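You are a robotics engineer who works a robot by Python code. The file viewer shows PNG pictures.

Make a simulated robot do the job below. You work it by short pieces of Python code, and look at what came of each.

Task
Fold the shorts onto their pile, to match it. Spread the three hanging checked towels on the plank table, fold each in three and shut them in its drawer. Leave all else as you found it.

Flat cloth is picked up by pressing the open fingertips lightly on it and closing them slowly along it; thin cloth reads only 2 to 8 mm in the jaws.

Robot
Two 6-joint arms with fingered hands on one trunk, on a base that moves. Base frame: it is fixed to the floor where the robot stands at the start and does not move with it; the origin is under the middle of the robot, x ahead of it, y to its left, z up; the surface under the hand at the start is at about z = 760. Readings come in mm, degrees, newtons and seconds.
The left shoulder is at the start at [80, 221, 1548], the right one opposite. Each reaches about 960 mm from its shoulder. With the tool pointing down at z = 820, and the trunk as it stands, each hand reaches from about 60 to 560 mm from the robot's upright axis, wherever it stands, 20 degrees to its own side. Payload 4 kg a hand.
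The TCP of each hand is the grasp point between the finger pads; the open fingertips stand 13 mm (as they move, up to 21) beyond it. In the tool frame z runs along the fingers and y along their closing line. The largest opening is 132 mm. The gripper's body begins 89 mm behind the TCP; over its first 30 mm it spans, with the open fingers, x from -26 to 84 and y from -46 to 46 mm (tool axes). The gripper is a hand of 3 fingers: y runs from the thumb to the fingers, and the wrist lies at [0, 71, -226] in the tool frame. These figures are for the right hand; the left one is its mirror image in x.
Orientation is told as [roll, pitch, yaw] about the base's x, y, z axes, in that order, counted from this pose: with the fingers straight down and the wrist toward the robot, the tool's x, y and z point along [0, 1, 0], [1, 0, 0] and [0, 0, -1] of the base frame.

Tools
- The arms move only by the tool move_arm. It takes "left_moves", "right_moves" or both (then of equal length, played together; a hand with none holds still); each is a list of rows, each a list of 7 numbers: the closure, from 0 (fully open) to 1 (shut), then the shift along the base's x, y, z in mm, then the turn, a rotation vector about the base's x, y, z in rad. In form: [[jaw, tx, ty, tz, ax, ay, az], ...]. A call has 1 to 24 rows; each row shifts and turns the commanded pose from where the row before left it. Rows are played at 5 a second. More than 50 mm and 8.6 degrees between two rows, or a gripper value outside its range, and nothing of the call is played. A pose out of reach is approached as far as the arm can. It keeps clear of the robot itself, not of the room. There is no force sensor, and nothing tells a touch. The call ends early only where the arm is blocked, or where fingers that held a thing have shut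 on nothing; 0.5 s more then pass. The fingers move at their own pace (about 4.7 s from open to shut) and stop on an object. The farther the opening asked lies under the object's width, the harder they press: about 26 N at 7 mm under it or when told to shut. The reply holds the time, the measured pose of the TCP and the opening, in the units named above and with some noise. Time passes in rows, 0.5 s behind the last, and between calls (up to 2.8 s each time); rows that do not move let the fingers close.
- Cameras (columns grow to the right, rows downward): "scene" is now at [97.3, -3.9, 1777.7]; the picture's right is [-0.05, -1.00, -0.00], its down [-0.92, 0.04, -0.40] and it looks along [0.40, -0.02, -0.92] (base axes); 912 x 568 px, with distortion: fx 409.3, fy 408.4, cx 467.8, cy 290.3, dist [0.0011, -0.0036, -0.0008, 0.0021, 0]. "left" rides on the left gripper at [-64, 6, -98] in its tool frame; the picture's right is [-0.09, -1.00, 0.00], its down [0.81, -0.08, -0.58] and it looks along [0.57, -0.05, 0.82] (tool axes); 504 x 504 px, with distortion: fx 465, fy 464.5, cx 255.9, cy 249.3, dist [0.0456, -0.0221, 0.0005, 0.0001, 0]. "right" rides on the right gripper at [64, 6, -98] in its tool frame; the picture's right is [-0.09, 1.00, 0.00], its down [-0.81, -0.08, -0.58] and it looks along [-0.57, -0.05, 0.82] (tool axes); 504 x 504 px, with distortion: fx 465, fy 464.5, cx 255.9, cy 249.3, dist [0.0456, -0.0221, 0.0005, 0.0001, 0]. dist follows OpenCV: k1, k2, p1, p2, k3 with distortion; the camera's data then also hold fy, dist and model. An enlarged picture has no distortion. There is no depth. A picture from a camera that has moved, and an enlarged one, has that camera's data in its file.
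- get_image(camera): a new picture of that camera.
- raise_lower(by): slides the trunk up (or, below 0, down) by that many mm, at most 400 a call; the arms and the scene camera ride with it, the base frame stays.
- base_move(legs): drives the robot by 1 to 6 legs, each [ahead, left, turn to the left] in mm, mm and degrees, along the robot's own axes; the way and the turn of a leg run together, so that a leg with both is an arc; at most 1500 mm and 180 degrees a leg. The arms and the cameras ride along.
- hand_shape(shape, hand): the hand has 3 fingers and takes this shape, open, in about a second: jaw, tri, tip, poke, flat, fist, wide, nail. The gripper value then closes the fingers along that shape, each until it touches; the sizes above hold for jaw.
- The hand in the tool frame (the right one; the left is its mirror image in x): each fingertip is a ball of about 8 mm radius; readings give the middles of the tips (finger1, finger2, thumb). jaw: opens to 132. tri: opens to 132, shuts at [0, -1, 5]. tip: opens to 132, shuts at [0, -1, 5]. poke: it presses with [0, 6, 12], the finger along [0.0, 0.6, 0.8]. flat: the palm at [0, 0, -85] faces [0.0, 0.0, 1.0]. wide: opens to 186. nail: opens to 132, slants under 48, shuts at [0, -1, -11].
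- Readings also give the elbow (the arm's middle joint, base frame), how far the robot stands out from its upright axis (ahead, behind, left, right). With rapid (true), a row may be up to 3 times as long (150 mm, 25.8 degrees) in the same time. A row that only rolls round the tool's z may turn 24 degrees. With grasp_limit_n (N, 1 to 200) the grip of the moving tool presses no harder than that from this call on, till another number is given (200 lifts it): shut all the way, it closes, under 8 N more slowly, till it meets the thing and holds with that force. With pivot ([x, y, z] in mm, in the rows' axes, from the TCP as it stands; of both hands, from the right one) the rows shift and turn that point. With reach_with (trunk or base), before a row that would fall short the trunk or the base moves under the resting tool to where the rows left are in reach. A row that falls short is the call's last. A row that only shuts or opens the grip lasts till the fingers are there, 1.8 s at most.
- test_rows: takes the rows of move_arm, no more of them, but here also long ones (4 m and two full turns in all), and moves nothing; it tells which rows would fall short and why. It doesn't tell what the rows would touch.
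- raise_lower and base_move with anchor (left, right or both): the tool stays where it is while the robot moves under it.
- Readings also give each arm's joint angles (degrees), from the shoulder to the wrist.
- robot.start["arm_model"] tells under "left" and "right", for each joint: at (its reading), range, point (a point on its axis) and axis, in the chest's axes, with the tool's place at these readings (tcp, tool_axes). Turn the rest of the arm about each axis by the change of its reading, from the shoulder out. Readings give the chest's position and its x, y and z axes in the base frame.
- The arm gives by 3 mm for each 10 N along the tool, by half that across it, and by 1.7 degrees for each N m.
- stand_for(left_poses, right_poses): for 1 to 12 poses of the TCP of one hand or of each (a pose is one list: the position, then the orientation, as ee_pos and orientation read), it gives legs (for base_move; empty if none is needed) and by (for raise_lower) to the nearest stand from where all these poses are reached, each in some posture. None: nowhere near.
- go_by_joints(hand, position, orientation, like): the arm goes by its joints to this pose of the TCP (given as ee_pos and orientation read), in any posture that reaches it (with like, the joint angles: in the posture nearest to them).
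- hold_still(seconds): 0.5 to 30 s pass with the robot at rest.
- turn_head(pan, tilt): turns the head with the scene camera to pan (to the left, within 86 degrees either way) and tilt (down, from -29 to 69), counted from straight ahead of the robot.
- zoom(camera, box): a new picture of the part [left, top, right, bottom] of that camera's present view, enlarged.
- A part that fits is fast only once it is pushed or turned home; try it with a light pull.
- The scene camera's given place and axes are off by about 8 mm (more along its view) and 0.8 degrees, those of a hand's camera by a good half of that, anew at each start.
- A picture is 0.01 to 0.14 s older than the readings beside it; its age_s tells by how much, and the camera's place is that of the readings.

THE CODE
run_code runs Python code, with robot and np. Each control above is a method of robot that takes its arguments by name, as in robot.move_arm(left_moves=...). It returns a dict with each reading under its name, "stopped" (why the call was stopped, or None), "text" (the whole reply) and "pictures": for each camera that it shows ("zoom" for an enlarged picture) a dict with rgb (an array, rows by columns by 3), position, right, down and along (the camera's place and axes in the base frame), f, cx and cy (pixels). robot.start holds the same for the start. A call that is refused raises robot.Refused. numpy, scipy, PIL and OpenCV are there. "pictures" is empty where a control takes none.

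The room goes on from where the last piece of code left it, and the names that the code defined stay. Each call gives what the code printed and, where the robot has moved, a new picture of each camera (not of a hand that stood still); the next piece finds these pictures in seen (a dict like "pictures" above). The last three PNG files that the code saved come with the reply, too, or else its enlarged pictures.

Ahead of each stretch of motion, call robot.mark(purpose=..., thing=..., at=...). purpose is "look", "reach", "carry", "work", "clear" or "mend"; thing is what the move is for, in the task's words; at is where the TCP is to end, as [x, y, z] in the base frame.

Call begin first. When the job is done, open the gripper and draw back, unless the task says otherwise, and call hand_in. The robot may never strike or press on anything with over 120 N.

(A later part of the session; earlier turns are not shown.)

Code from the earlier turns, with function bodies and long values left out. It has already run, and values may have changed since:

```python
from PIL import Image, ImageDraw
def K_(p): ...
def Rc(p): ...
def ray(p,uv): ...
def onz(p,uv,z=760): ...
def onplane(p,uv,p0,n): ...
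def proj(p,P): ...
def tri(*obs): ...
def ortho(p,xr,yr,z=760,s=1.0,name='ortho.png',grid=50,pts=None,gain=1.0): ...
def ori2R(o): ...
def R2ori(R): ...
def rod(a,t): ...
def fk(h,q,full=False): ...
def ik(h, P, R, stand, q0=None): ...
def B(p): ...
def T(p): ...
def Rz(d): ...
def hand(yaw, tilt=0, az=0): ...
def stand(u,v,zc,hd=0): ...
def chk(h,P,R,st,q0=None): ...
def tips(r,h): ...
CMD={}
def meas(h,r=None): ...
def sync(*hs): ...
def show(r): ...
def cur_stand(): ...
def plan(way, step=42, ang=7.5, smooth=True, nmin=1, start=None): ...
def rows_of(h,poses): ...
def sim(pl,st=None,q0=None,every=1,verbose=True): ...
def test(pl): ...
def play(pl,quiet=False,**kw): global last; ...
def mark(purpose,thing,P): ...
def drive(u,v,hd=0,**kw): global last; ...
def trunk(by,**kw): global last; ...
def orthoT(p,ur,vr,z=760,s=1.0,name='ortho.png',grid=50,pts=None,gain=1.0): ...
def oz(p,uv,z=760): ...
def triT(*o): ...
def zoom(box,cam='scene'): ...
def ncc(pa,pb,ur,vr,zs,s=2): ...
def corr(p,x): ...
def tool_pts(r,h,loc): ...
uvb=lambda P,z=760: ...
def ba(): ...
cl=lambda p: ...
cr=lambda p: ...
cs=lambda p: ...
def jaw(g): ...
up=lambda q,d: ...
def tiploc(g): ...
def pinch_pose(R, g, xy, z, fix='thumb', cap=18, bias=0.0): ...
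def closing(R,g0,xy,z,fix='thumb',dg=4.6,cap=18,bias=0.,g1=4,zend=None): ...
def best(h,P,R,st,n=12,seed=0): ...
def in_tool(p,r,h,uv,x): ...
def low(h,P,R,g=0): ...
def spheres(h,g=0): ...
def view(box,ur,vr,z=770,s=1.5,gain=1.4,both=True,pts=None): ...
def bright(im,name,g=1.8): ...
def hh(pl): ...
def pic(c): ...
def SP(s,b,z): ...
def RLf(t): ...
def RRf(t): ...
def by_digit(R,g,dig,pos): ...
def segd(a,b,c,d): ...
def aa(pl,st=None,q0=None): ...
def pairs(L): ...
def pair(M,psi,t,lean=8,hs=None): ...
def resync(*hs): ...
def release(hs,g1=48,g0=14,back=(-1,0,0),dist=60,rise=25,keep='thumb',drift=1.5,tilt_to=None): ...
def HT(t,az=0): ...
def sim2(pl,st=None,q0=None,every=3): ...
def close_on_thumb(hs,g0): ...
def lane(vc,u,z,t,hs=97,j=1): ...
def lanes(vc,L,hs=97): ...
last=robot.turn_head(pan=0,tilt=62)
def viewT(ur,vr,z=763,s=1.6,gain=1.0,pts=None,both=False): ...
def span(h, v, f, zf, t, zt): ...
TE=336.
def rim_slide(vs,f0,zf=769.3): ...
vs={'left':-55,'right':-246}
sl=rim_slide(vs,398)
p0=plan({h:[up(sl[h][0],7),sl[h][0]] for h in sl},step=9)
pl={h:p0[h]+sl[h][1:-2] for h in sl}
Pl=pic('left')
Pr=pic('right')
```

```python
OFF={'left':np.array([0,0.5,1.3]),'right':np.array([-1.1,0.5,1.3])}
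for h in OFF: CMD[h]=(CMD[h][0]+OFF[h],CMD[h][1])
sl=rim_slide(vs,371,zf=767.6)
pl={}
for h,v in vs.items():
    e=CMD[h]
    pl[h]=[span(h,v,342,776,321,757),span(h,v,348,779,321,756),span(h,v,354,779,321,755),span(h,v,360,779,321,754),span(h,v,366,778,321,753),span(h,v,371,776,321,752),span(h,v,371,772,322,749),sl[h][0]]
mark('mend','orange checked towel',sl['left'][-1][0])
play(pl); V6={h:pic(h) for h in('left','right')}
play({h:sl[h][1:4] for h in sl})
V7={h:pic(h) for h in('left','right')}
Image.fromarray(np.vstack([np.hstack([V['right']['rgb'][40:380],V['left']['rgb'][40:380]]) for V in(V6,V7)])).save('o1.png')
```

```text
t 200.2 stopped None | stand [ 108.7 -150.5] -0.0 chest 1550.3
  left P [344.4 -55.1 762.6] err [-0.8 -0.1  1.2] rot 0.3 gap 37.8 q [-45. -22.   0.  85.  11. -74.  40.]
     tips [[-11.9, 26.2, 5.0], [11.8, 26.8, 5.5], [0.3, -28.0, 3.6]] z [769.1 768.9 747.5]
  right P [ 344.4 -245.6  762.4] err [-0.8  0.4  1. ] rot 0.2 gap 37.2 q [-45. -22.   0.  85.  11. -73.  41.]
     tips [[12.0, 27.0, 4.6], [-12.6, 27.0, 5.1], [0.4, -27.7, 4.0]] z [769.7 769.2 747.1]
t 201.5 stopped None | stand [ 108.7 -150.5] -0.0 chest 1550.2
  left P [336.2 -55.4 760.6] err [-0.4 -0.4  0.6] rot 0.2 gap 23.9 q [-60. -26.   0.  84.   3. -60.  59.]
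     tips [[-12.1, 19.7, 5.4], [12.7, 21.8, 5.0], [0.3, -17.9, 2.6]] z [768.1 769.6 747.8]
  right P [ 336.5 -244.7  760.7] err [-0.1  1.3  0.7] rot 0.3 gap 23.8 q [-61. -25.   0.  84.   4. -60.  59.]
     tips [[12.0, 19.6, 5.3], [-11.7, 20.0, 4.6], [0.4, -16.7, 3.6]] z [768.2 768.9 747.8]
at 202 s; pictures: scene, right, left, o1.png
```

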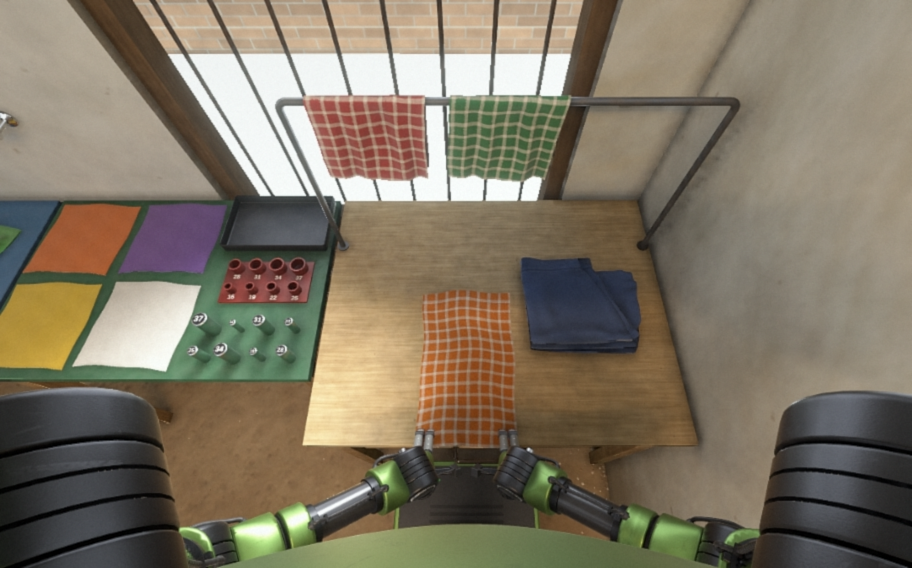

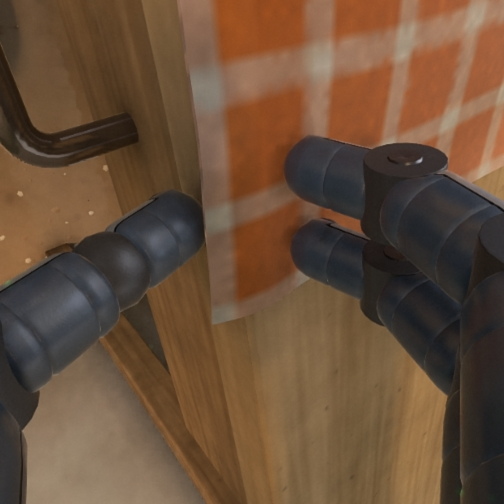

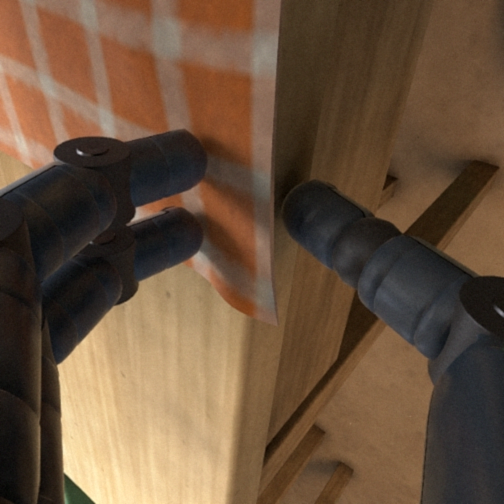

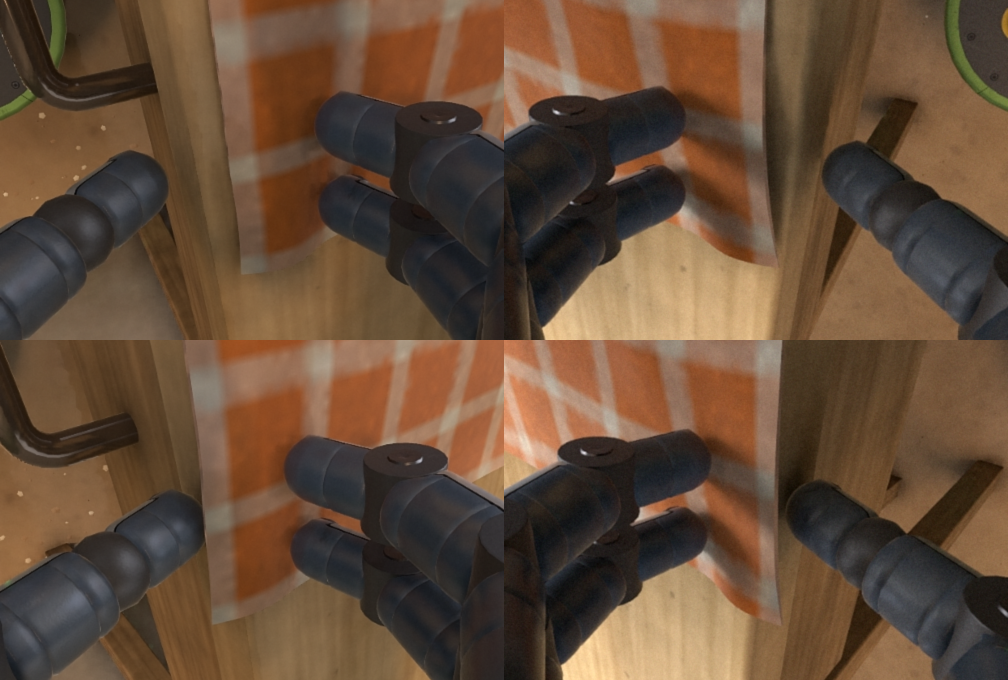

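```python
sl=rim_slide(vs,371,zf=767.2)
pl={h:sl[h][4:]+[(sl[h][-1][0]+[-2,0,1.5],sl[h][-1][1],1.)]*2 for h in sl}
play(pl)
```

```text
t 203.4 stopped None | stand [ 108.7 -150.5] -0.0 chest 1550.3
  left P [323.6 -55.3 767.9] err [-0.2 -0.3  0.9] rot 0.4 gap 0.0 q [-78. -27.   0.  83.  -6. -56.  80.]
     tips [[-12.4, 11.2, 7.0], [12.5, 8.2, 6.5], [0.5, -5.7, 4.4]] z [770.7 769.1 760.8]
  right P [ 323.1 -245.2  768.1] err [-0.7  0.8  1.1] rot 0.3 gap 0.0 q [-78. -27.   0.  83.  -5. -56.  81.]
     tips [[12.2, 6.9, 6.8], [-12.4, 7.9, 6.4], [0.5, -5.2, 3.8]] z [768.1 769.1 761.7]
at 203 s; pictures: scene, right, left
```

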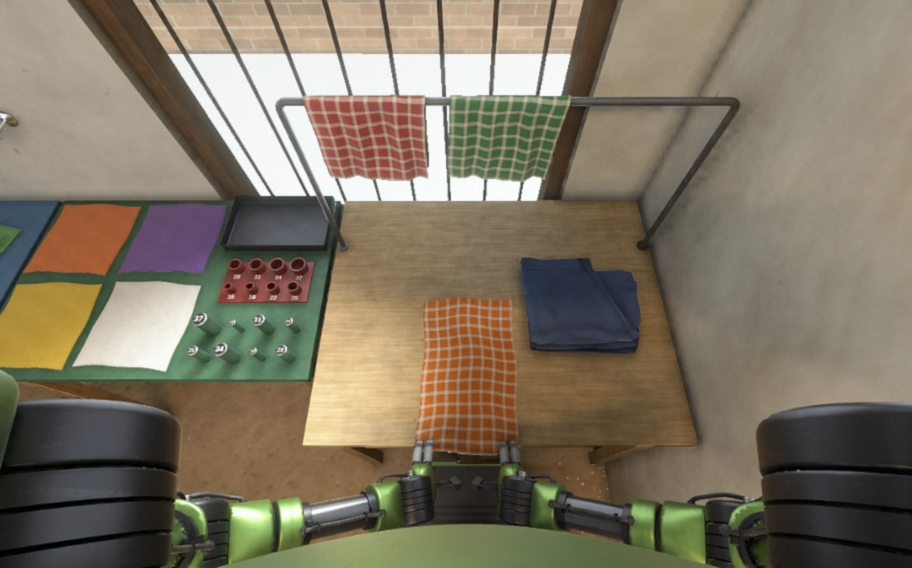

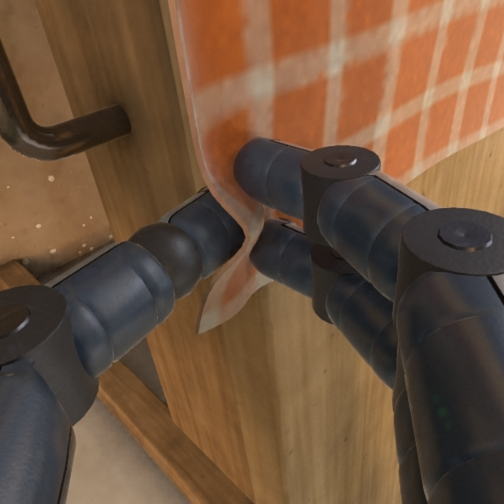

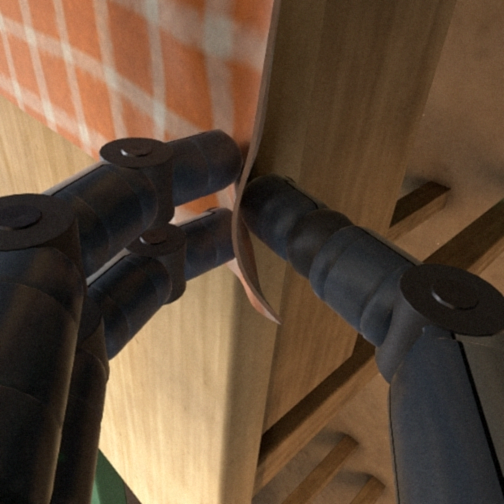

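```python
mark('work','orange checked towel',(335,-55,800))
pl={h:[(CMD[h][0]+d,CMD[h][1],1.) for d in np.array([[-2,0,3],[-2,0,6],[-2,0,8],[0,0,18],[4,0,30.]])] for h in('left','right')}
play(pl)
Zc=viewT((310,850),(-330,30))
```

```text
t 205.0 stopped None | stand [ 108.7 -150.5] -0.0 chest 1550.2
  left P [327.1 -56.1 797.2] err [-0.6 -1.1  0.2] rot 0.2 gap 0.0 q [-76. -30.   0.  91.  -5. -60.  78.]
     tips [[-11.8, 7.8, 4.5], [12.0, 5.8, 4.7], [-0.6, -2.0, 2.4]] z [799.4 797.9 794.1]
  right P [ 327.1 -244.1  796.8] err [-0.6  1.9 -0.2] rot 0.3 gap 0.0 q [-76. -29.   0.  91.  -5. -60.  78.]
     tips [[11.7, 5.8, 5.6], [-11.8, 6.8, 5.3], [-0.4, -3.5, 2.3]] z [796.9 797.7 792.7]
at 205 s; pictures: scene, right, left, o1.png
```

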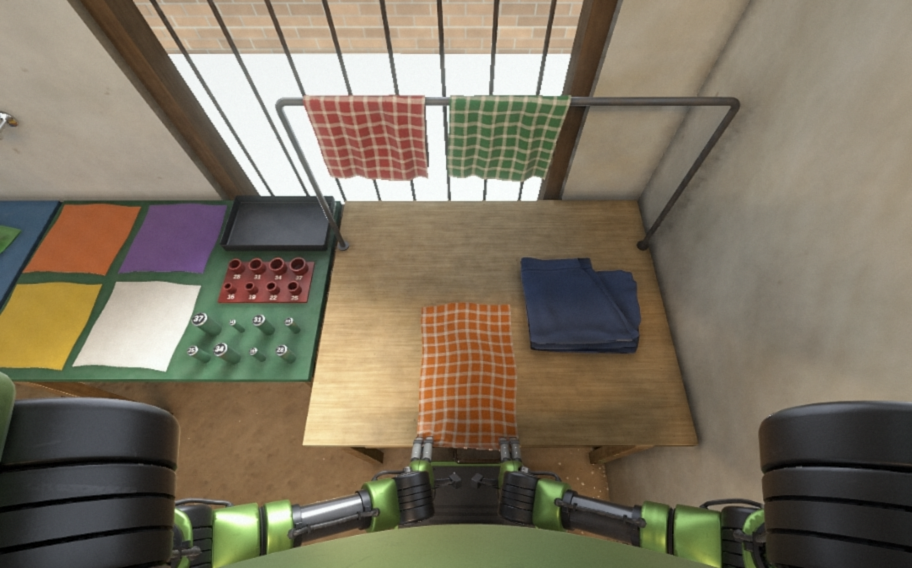

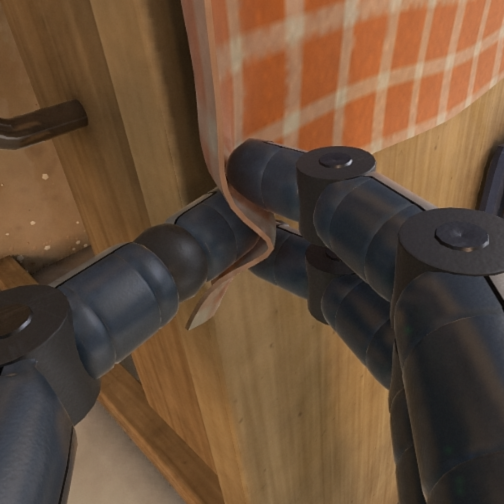

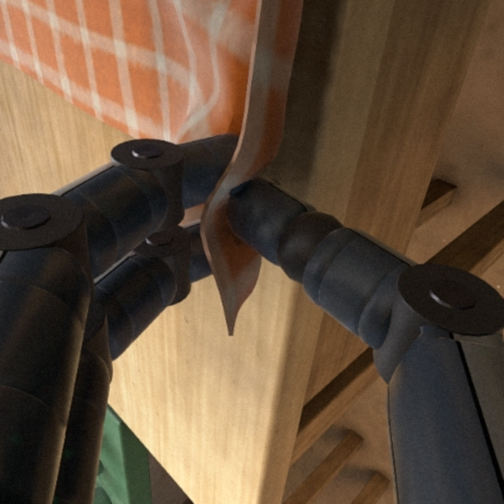

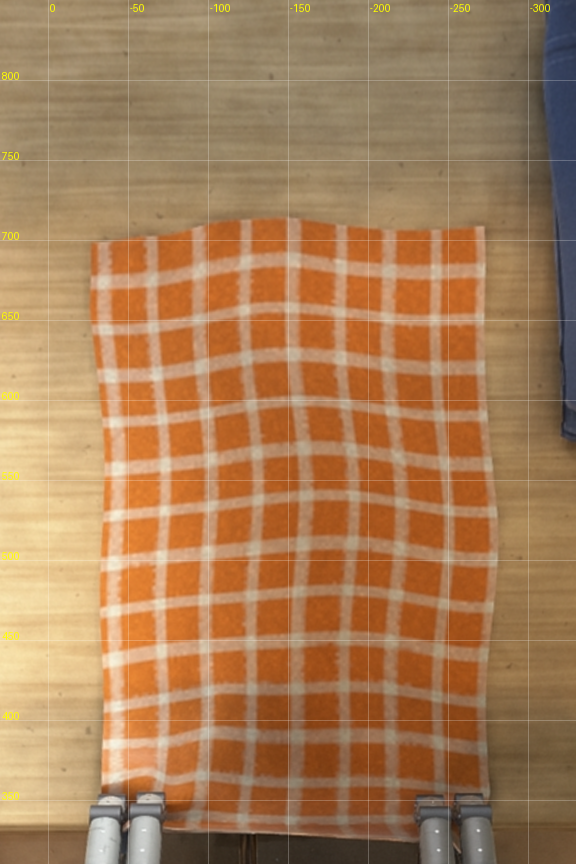

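```python
resync()
VC=-150.5
pl=plan(lanes(VC,[(358,842,34),(425,862,18),(482,830,5),(512,792,-4)],hs=95),step=22)
sim2(pl); test(pl)
mark('work','orange checked towel',(512,VC+95,792))
play(pl)
Zc=viewT((310,760),(-330,30),z=766)
```

```text
left n 11 err 0.0 jump 16 qmin [ -66.  -31.   47.   -0. -110.   16.] qmax [-17.  16. 103.  12. -66.  66.] end [ -17.   16.   47.   12. -105.   16.] elb [ 320.   30. 1201.] wr [ 595.  -54. 1012.]
right n 11 err 0.0 jump 16 qmin [ -66.  -31.   47.   -0. -110.   16.] qmax [-17.  16. 103.  12. -66.  66.] end [ -17.   16.   47.   12. -105.   16.] elb [ 321. -329. 1202.] wr [ 595. -244. 1012.]
every row is in reach
left fingertips at the last pose, as now bent (base frame): [[524.0, -4.0, 786.0], [519.0, 20.0, 786.0], [513.0, 7.0, 790.0]]
right fingertips at the last pose, as now bent (base frame): [[542.0, -172.0, 785.0], [546.0, -195.0, 785.0], [535.0, -185.0, 789.0]]
t 207.8 stopped None | stand [ 108.8 -150.6] -0.0 chest 1550.2
  left P [513.3 -56.  791.2] err [ 1.3 -0.5 -0.8] rot 0.3 gap 0.0 q [ -17.   16.    0.   48.   12. -106.   16.]
     tips [[-11.8, 7.8, 4.5], [12.5, 5.8, 6.4], [-0.5, -1.2, 2.1]] z [786.2 784.4 789.2]
  right P [ 513.  -245.1  791.9] err [ 1.   0.4 -0.1] rot 0.2 gap 0.0 q [ -17.   16.    0.   48.   12. -106.   16.]
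     tips [[11.7, 5.8, 5.6], [-12.0, 6.3, 6.1], [-0.4, -3.5, 2.3]] z [785.9 785.4 789.8]
at 208 s; pictures: scene, right, left, o1.png
```

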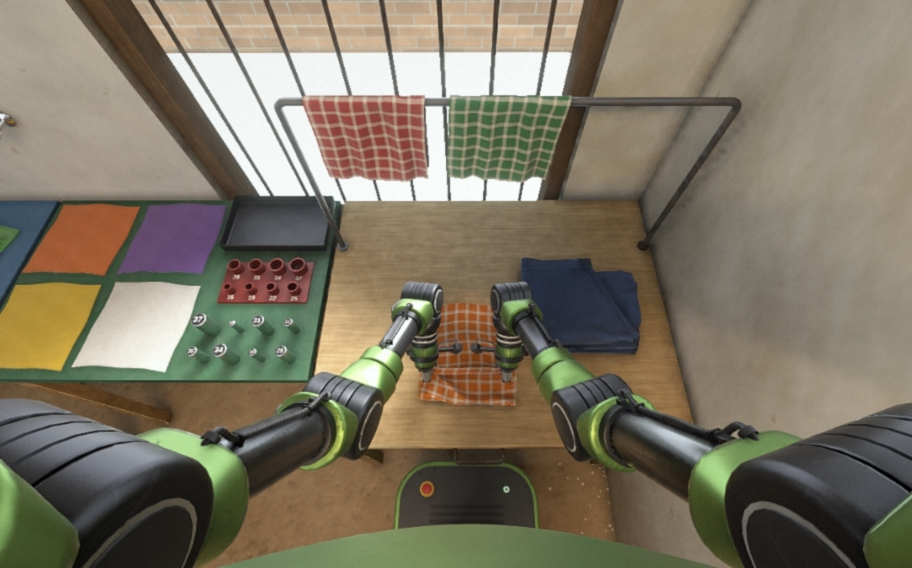

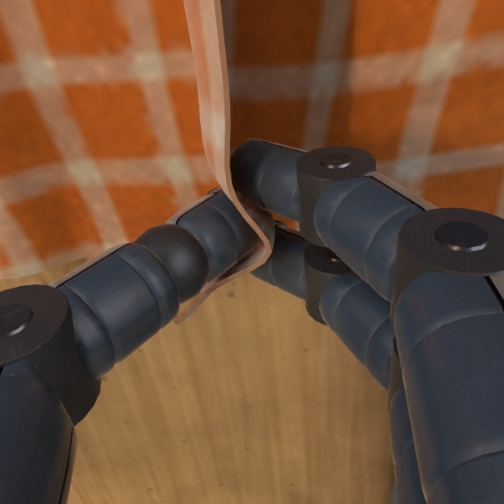

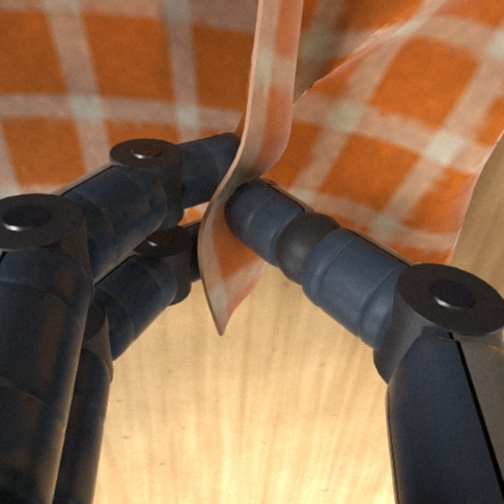

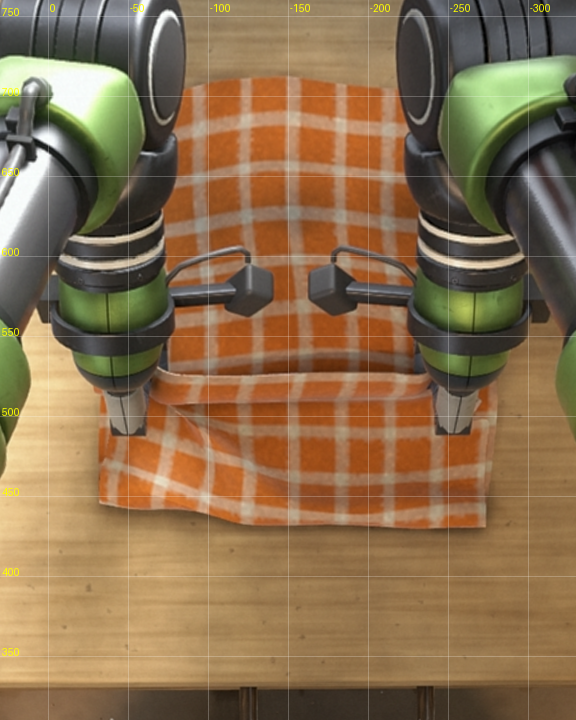

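```python
resync()
def release_away(ease={'left':0,'right':0},g1=50,lift=45,adv=8):
    pl={}
    for h in('left','right'):
        P,R=CMD[h]; th=P+R@tiploc(2)[2]+[ease[h],0,0]
        pl[h]=[(P+[ease[h]*k,0,0],R,1.) for k in(.5,1.)] if any(ease.values()) else []
        gs=np.linspace(2,g1,int(np.ceil(g1/5.8))+1)[1:]
        pl[h]+=[by_digit(R,g,'thumb',th+[adv*i/len(gs),0,0]) for i,g in enumerate(gs)]
        e=pl[h][-1]; pl[h]+=[(e[0]+[0,0,lift*k],R,e[2]) for k in(.25,.6,1.)]
    return pl
pl=release_away({'left':-12,'right':0}); sim2(pl); test(pl)
mark('clear','orange checked towel',pl['left'][-1][0])
play(pl)
Zc=viewT((310,760),(-330,30),z=766)
```

```text
left n 14 err 0.0 jump 6 qmin [ -17.   14.   38.   12. -114.   14.] qmax [ -16.   21.   56.   13. -102.   17.] end [ -16.   15.   56.   12. -114.   17.] elb [ 316.   33. 1199.] wr [ 615.  -55. 1055.]
right n 14 err 0.0 jump 7 qmin [ -17.   16.   32.   11. -113.   14.] qmax [ -16.   25.   53.   12. -100.   16.] end [ -16.   18.   53.   12. -113.   16.] elb [ 329. -329. 1205.] wr [ 627. -244. 1055.]
every row is in reach
left fingertips at the last pose, as now bent (base frame): [[543.0, -2.0, 829.0], [538.0, 22.0, 828.0], [533.0, 9.0, 833.0]]
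right fingertips at the last pose, as now bent (base frame): [[573.0, -168.0, 829.0], [576.0, -192.0, 829.0], [565.0, -181.0, 832.0]]
t 211.7 stopped None | stand [ 108.7 -150.5] -0.0 chest 1550.2
  left P [531.4 -54.6 834.7] err [-1.   1.5  0.2] rot 0.3 gap 49.4 q [ -16.   15.    0.   58.   12. -114.   17.]
     tips [[-11.5, 32.5, 4.5], [12.8, 33.0, 5.0], [0.2, -34.2, 4.1]] z [827.9 827.4 833. ]
  right P [ 543.1 -246.7  835.2] err [-0.9 -1.6 -0. ] rot 0.1 gap 50.0 q [ -16.   17.    0.   54.   12. -114.   16.]
     tips [[12.1, 31.8, 4.9], [-12.0, 32.7, 5.5], [0.0, -33.6, 4.0]] z [828.1 827.5 833.5]
at 212 s; pictures: scene, right, left, o1.png
```

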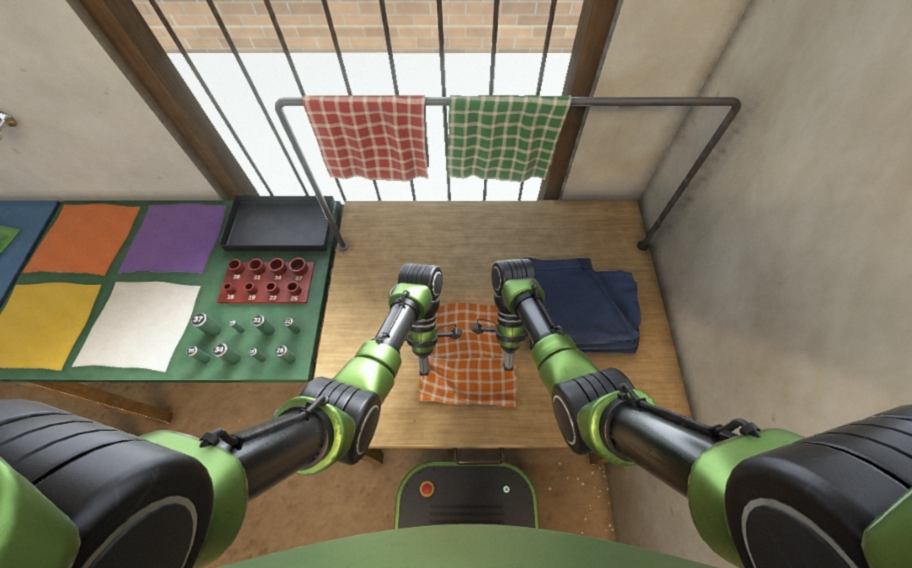

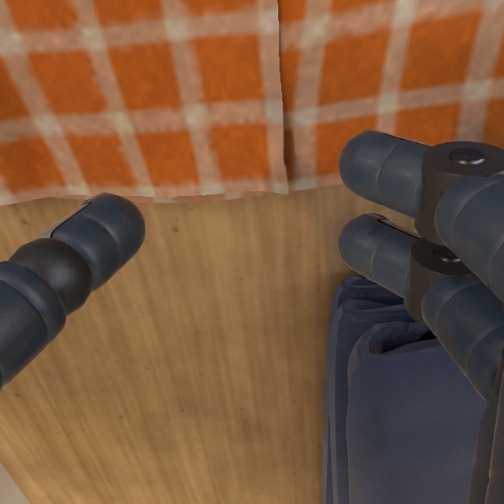

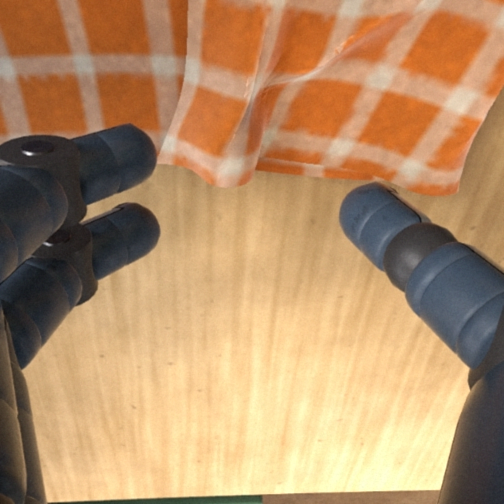

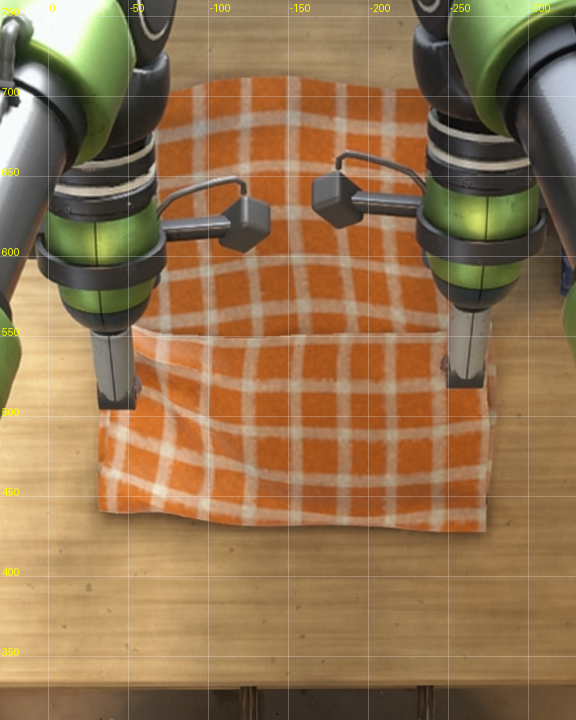

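```python
resync()
def rim_plan(vs,f0,zf,h_app=14):
    # land the fingers at f0, slide to the rim with the thumbs clear of the top, then dip the thumbs and close
    sep=50; fr=TE-14+sep; app={}; sl={}
    for h,v in vs.items():
        if f0>fr+3:
            a=span(h,v,f0,zf,f0-sep,zf+8)
            n=int(np.ceil((f0-fr)/16)); L=[span(h,v,f,zf,f-sep,zf+8) for f in np.linspace(f0,fr,n+1)[1:]]
            f1=fr; z0=zf+8
        else:
            a=span(h,v,f0,zf,TE-14,752); L=[]; f1=f0; z0=752
        fs=np.linspace(f1,TE-1,int(np.ceil((f1-TE+1)/4.2))+1)[1:]
        for i,f in enumerate(fs):
            zt=np.interp(f,[TE-1,TE+6,TE+16,TE+40],[zf-11,zf-18.5,zf-22,zf-20])
            zt=max(zt,z0-(i+1)*0.125*(f-TE+14+4))
            L.append(span(h,v,f,zf,TE-14,zt))
        e=L[-1]; L+=[(e[0]+[-2,0,3],e[1],1.),(e[0]+[-4,0,7],e[1],1.)]
        app[h]=[up(a,h_app),a]; sl[h]=L
    return app,sl
vs={'left':-57,'right':-248}
app,sl=rim_plan(vs,466,767.8)
for q in sl['left']: print(q[0].round(),round(132*(1-q[2])),round(np.degrees(np.arctan2(q[1][0,2],-q[1][2,2]))),end=' | ')
p0=plan(app,step=20); pl={h:p0[h]+sl[h] for h in sl}
print(len(pl['left']),hh(pl)); sim2(pl); test(pl)
```

```text
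[427. -57. 776.] 34 -8 | [411. -57. 776.] 34 -8 | [395. -57. 776.] 34 -8 | [380. -57. 776.] 34 -8 | [364. -57. 776.] 34 -8 | [348. -57. 776.] 34 -8 | [346. -57. 773.] 29 0 | [343. -57. 771.] 25 7 | [340. -57. 769.] 22 14 | [338. -57. 767.] 18 20 | [335. -57. 766.] 15 26 | [333. -57. 765.] 12 32 | [330. -57. 765.] 9 37 | [328. -57. 765.] 5 41 | [326. -57. 766.] 0 45 | [324. -57. 769.] 0 45 | [322. -57. 773.] 0 45 | 25 21
left n 25 err 3.1 jump 10 qmin [ -80.  -27.   54.   -6. -115.   18.] qmax [-17.  11.  86.  20. -55.  83.] end [-80. -27.  84.  -6. -56.  83.] elb [ 162.  207. 1200.] wr [209. -56. 983.]
right n 25 err 2.2 jump 10 qmin [ -80.  -28.   54.   -6. -115.   18.] qmax [-17.  13.  86.  20. -55.  83.] end [-80. -28.  85.  -6. -56.  83.] elb [ 160. -508. 1201.] wr [ 209. -247.  983.]
left hand would fall short: row 2 (row 2: joint 5 at its end (1 is at the shoulder); short by 10.0 mm and 0.0 degrees; another posture of the arm reaches the last pose; with reach_with the robot looks for a place from which the rows are in reach)
left fingertips at the last pose, as now bent (base frame): [[356.0, -27.0, 789.0], [353.0, -3.0, 789.0], [306.0, -20.0, 742.0]]
right fingertips at the last pose, as now bent (base frame): [[375.0, -193.0, 788.0], [379.0, -217.0, 789.0], [330.0, -211.0, 742.0]]
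at 212 s; pictures: scene
```

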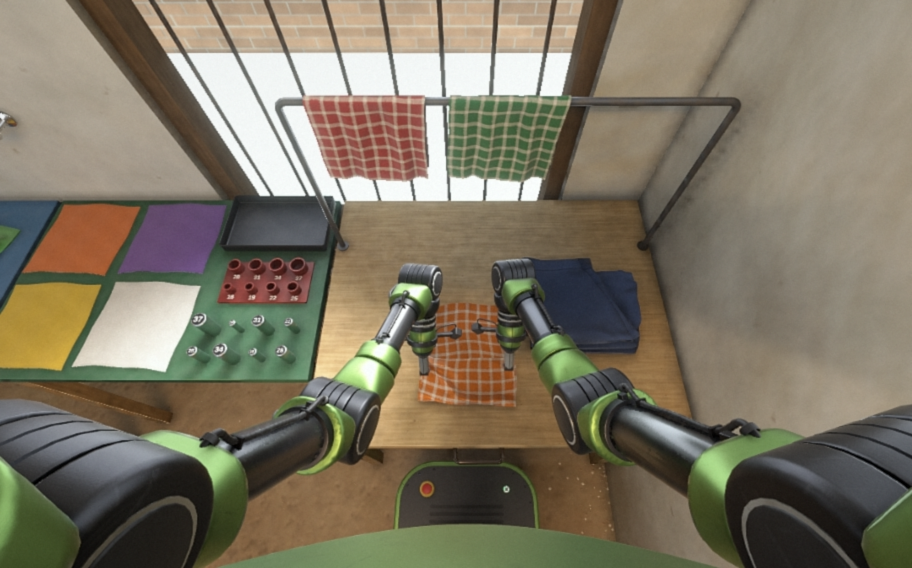

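```python
def rim_plan(vs,f0,zf,h_app=14,sep=66):
    fr=TE-14+sep; app={}; sl={}
    for h,v in vs.items():
        if f0>fr+3:
            a=span(h,v,f0,zf,f0-sep,zf+5)
            n=int(np.ceil((f0-fr)/16)); L=[span(h,v,f,zf,f-sep,zf+5) for f in np.linspace(f0,fr,n+1)[1:]]
            f1=fr; z0=zf+5
        else:
            a=span(h,v,f0,zf,TE-14,750); L=[]; f1=f0; z0=750
        fs=np.linspace(f1,TE+2,int(np.ceil((f1-TE-2)/5.0))+1)[1:]; zt=z0
        for i,f in enumerate(fs):
            zt=max(np.interp(f,[TE-1,TE+6,TE+16,TE+40],[zf-11,zf-18.5,zf-23,zf-21]),zt-0.125*(f-TE+14))
            L.append(span(h,v,f,zf,TE-14,zt))
        e=span(h,v,TE-1,zf,TE-14,zf-11); L+=[(e[0]+[-1,0,1.5],e[1],1.),(e[0]+[-3,0,5],e[1],1.),(e[0]+[-3,0,9],e[1],1.)]
        app[h]=[up(a,h_app),a]; sl[h]=L
    return app,sl
app,sl=rim_plan(vs,466,767.8)
print([(round(132*(1-q[2])),round(np.degrees(np.arctan2(q[1][0,2],-q[1][2,2])))) for q in sl['left']])
app={h:[((470,vs[h],812),HT(2),jaw(49))]+app[h] for h in app}
p0=plan(app,step=20); sim2(p0); test(p0)
mark('reach','orange checked towel',sl['left'][-1][0])
play(p0); V6={h:pic(h) for h in('left','right')}
play(sl)
Image.fromarray(np.hstack([V6['right']['rgb'],V6['left']['rgb']])).save('o2.png')
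Zc=viewT((300,760),(-330,30),z=766)
```

```text
[(49, -3), (49, -3), (49, -3), (49, -3), (49, -3), (44, 4), (40, 11), (37, 19), (34, 27), (30, 30), (26, 34), (22, 39), (17, 42), (11, 45), (5, 45), (0, 45), (0, 45), (0, 45)]
left n 7 err 0.0 jump 6 qmin [ -21.    1.   61.   12. -114.   18.] qmax [ -17.   11.   71.   15. -105.   21.] end [ -21.    3.   61.   15. -105.   20.] elb [ 241.   49. 1178.] wr [514. -56. 996.]
right n 7 err 0.0 jump 6 qmin [ -21.    1.   60.   12. -113.   17.] qmax [ -17.   13.   71.   15. -105.   20.] end [ -21.    3.   61.   15. -105.   19.] elb [ 241. -350. 1178.] wr [ 513. -247.  996.]
every row is in reach
left fingertips at the last pose, as now bent (base frame): [[471.0, -13.0, 768.0], [468.0, 11.0, 768.0], [403.0, -9.0, 772.0]]
right fingertips at the last pose, as now bent (base frame): [[490.0, -179.0, 768.0], [494.0, -203.0, 768.0], [426.0, -199.0, 772.0]]
t 213.7 stopped None | stand [ 108.8 -150.6] -0.0 chest 1550.5
  left P [433.8 -56.8 777. ] err [-0.   0.2  2.2] rot 0.7 gap 49.6 q [ -21.    3.    0.   63.   14. -105.   20.]
     tips [[-11.5, 32.5, 4.5], [12.8, 33.0, 5.0], [0.2, -34.2, 4.1]] z [771.1 770.6 774.4]
  right P [ 434.6 -248.1  776.5] err [ 0.8 -0.1  1.7] rot 0.7 gap 50.4 q [ -21.    3.    0.   62.   14. -105.   20.]
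     tips [[12.2, 33.4, 5.1], [-12.0, 32.7, 5.5], [0.0, -33.6, 4.0]] z [769.9 769.6 774. ]
t 218.1 stopped None | stand [ 108.7 -150.5] -0.0 chest 1550.2
  left P [321.4 -57.3 775.2] err [-1.4 -0.3  0.3] rot 0.5 gap 0.0 q [-80. -27.   0.  85.  -6. -57.  83.]
     tips [[-11.7, 6.0, 6.3], [12.8, 6.1, 5.8], [-0.3, -9.8, 5.2]] z [775.  775.5 764.6]
  right P [ 322.7 -248.1  775.1] err [-0.  -0.1  0.2] rot 0.3 gap 0.0 q [-79. -28.   0.  85.  -6. -56.  82.]
     tips [[11.8, 8.2, 7.7], [-11.8, 7.4, 6.3], [0.1, -7.9, 5.2]] z [775.5 775.9 765.8]
at 218 s; pictures: scene, right, left, o2.png, o1.png
```

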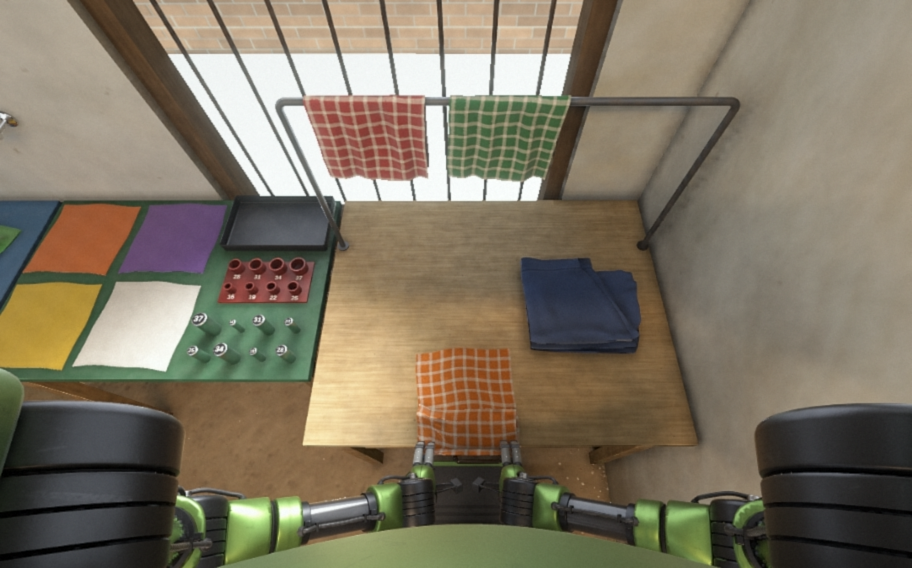

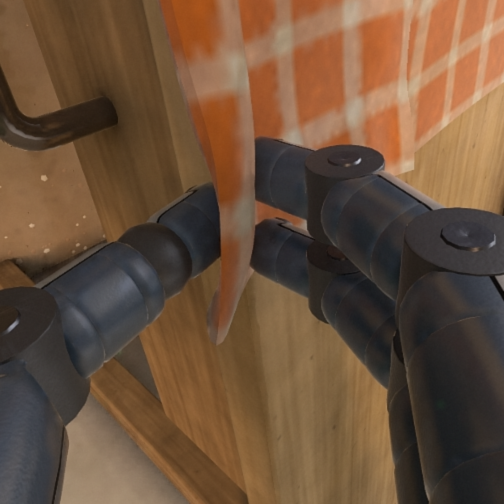

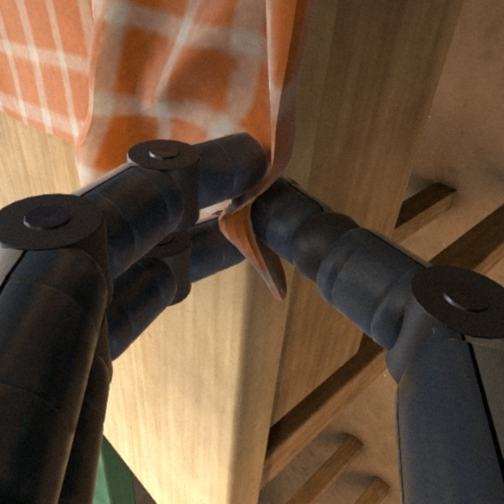

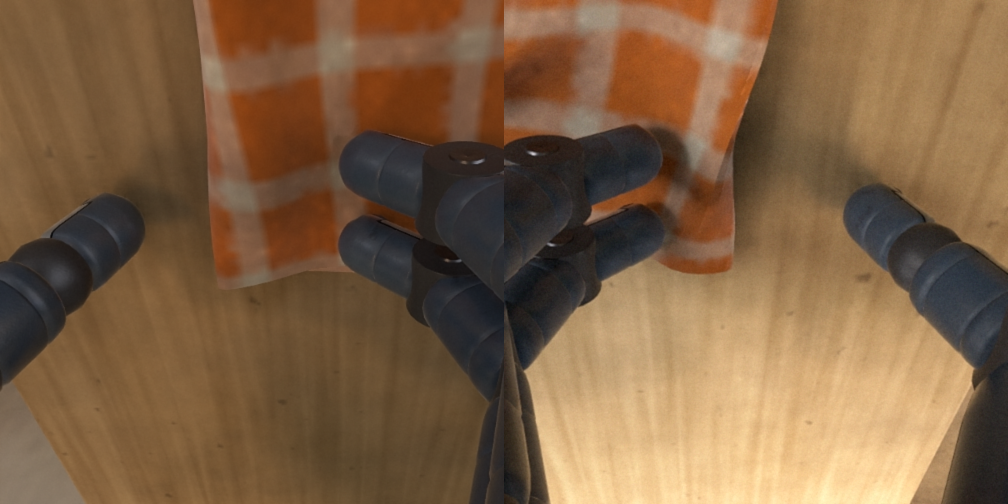

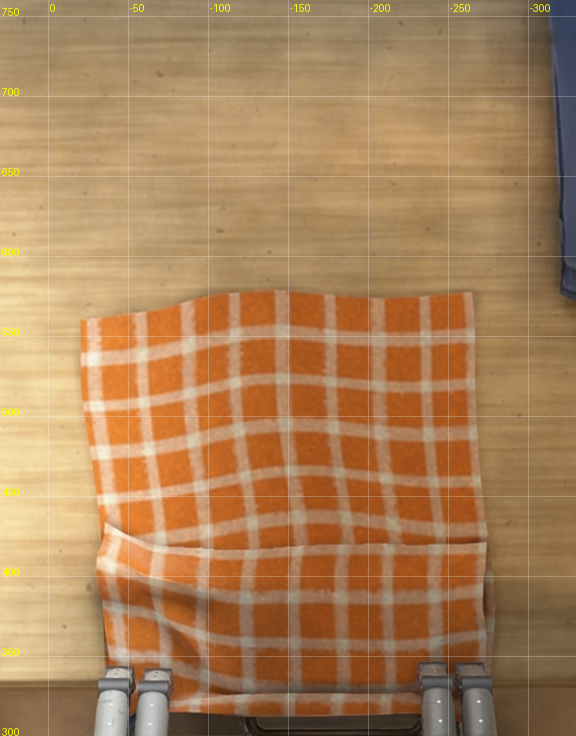

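```python
resync()
def fold_away(vL,vR,uL,uR,zend=793,apex=866):
    W={}
    for h,v,u in(('left',vL,uL),('right',vR,uR)):
        P=CMD[h][0]; u0=P[0]
        W[h]=[((u0+(u-u0)*k,P[1]+(v-P[1])*k,z),HT(t),1) for k,z,t in[(.03,800,43),(.19,apex-22,33),(.52,apex,18),(.84,apex-33,5),(1,zend,-4)]]
    return plan(W,step=22)
pl=fold_away(-51,-242,526,528); sim2(pl); test(pl)
mark('work','orange checked towel',pl['left'][-1][0])
play(pl)
Zc=viewT((330,660),(-330,30),z=768,s=2)
```

```text
left n 13 err 0.0 jump 16 qmin [ -75.  -31.   43.   -4. -110.   14.] qmax [-16.  19. 104.  12. -61.  77.] end [ -16.   19.   43.   11. -104.   14.] elb [ 336.   28. 1208.] wr [ 609.  -50. 1013.]
right n 13 err 0.0 jump 17 qmin [ -74.  -31.   41.   -4. -110.   15.] qmax [-17.  20. 104.  12. -60.  76.] end [ -17.   20.   41.   12. -104.   15.] elb [ 342. -323. 1212.] wr [ 611. -241. 1013.]
every row is in reach
left fingertips at the last pose, as now bent (base frame): [[534.0, 1.0, 786.0], [533.0, 25.0, 787.0], [522.0, 11.0, 789.0]]
right fingertips at the last pose, as now bent (base frame): [[559.0, -165.0, 785.0], [561.0, -189.0, 785.0], [545.0, -179.0, 788.0]]
t 221.6 stopped None | stand [ 108.8 -150.6] -0.0 chest 1550.2
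  left P [527.8 -51.2 793. ] err [ 1.8 -0.2  0. ] rot 0.2 gap 0.0 q [ -16.   18.    0.   44.   11. -105.   14.]
     tips [[-11.9, 4.3, 6.2], [12.2, 5.3, 5.4], [0.3, -6.3, 4.6]] z [786.5 787.2 788.9]
  right P [ 529.2 -241.9  793.1] err [1.2 0.1 0.1] rot 0.4 gap 0.0 q [ -17.   20.    0.   42.   12. -104.   15.]
     tips [[11.8, 8.2, 7.7], [-11.9, 6.5, 6.2], [0.1, -7.9, 5.2]] z [784.9 786.4 788.5]
at 222 s; pictures: scene, right, left, o1.png
```

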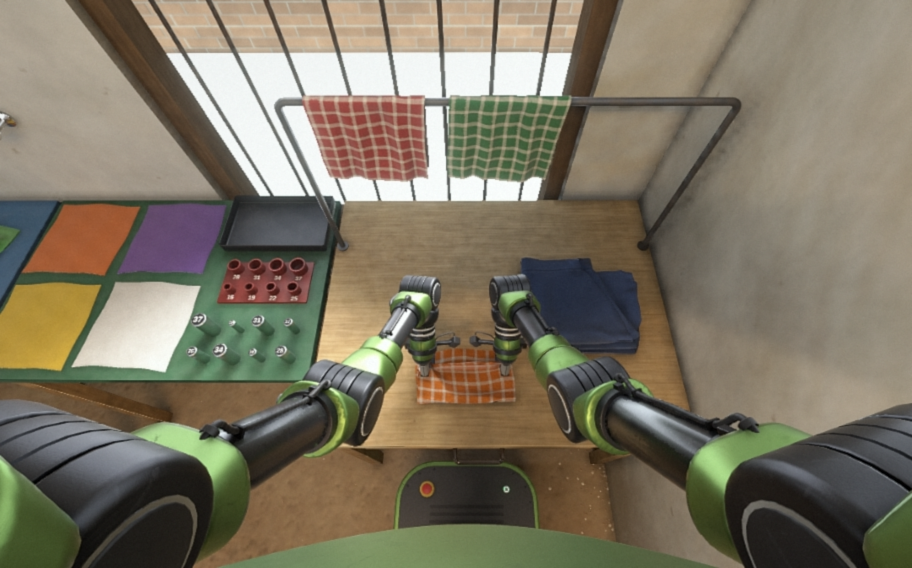

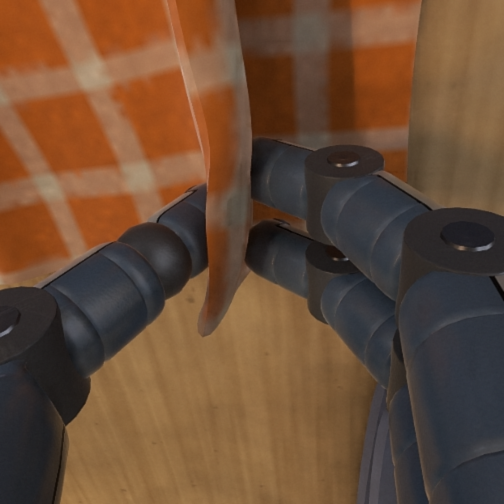

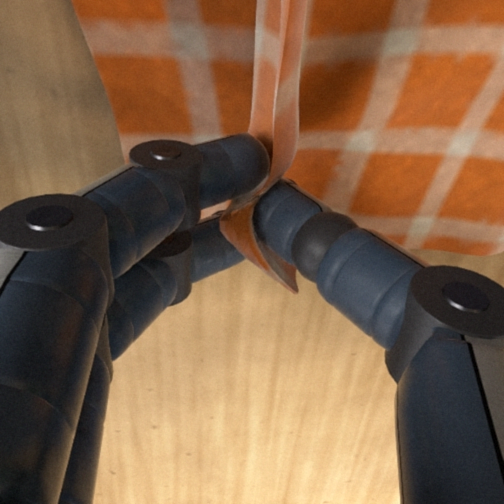

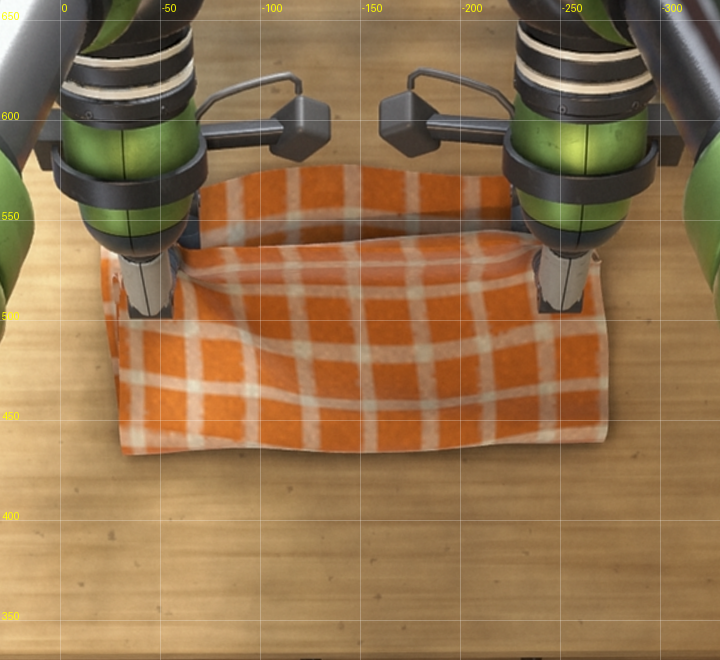

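```python
p=pic('scene')
from PIL import Image
Image.fromarray(p['rgb']).save('s.png')
```

```text
at 222 s; pictures: s.png
```

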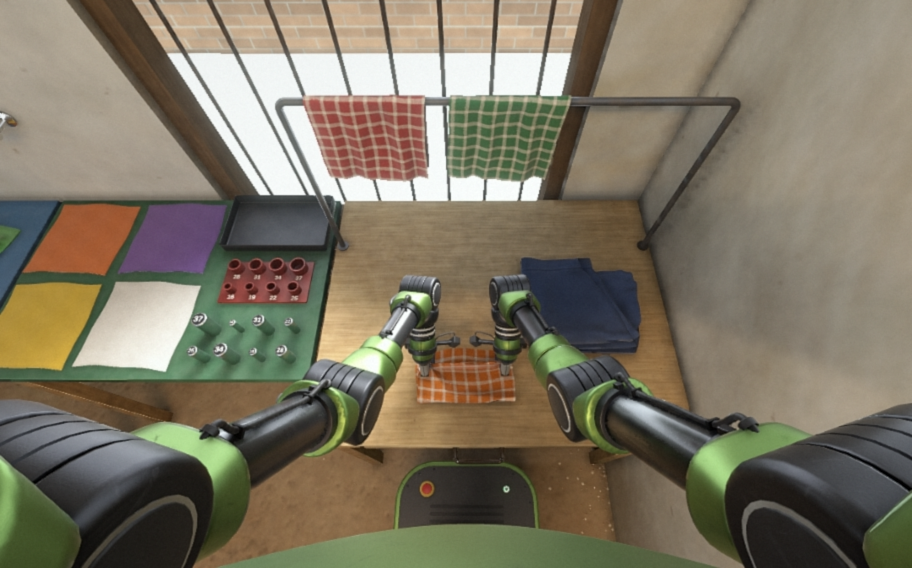

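```python
resync(); pl=release_away(); test(pl)
mark('clear','orange checked towel',pl['right'][-1][0])
play(pl)
viewT((320,800),(-450,100),z=766,s=1.6)
```

```text
every row is in reach
left fingertips at the last pose, as now bent (base frame): [[564.0, 4.0, 829.0], [563.0, 28.0, 830.0], [552.0, 15.0, 832.0]]
right fingertips at the last pose, as now bent (base frame): [[590.0, -162.0, 828.0], [591.0, -186.0, 829.0], [575.0, -176.0, 831.0]]
t 225.7 stopped None | stand [ 108.7 -150.5] -0.0 chest 1550.2
  left P [557.3 -51.3 835.8] err [-1.6 -0.1 -0.5] rot 0.1 gap 49.2 q [ -15.   19.    0.   51.   11. -113.   15.]
     tips [[-12.1, 33.4, 5.4], [12.1, 32.6, 5.2], [-0.1, -33.6, 4.1]] z [828.1 828.4 834.1]
  right P [ 558.4 -243.   835.2] err [-1.9 -1.1 -1.2] rot 0.1 gap 49.8 q [ -16.   20.    0.   50.   12. -112.   16.]
     tips [[11.3, 33.1, 4.4], [-11.9, 33.3, 5.4], [0.3, -34.0, 4.4]] z [828.5 827.5 833.2]
at 226 s; pictures: scene, right, left, o1.png
```

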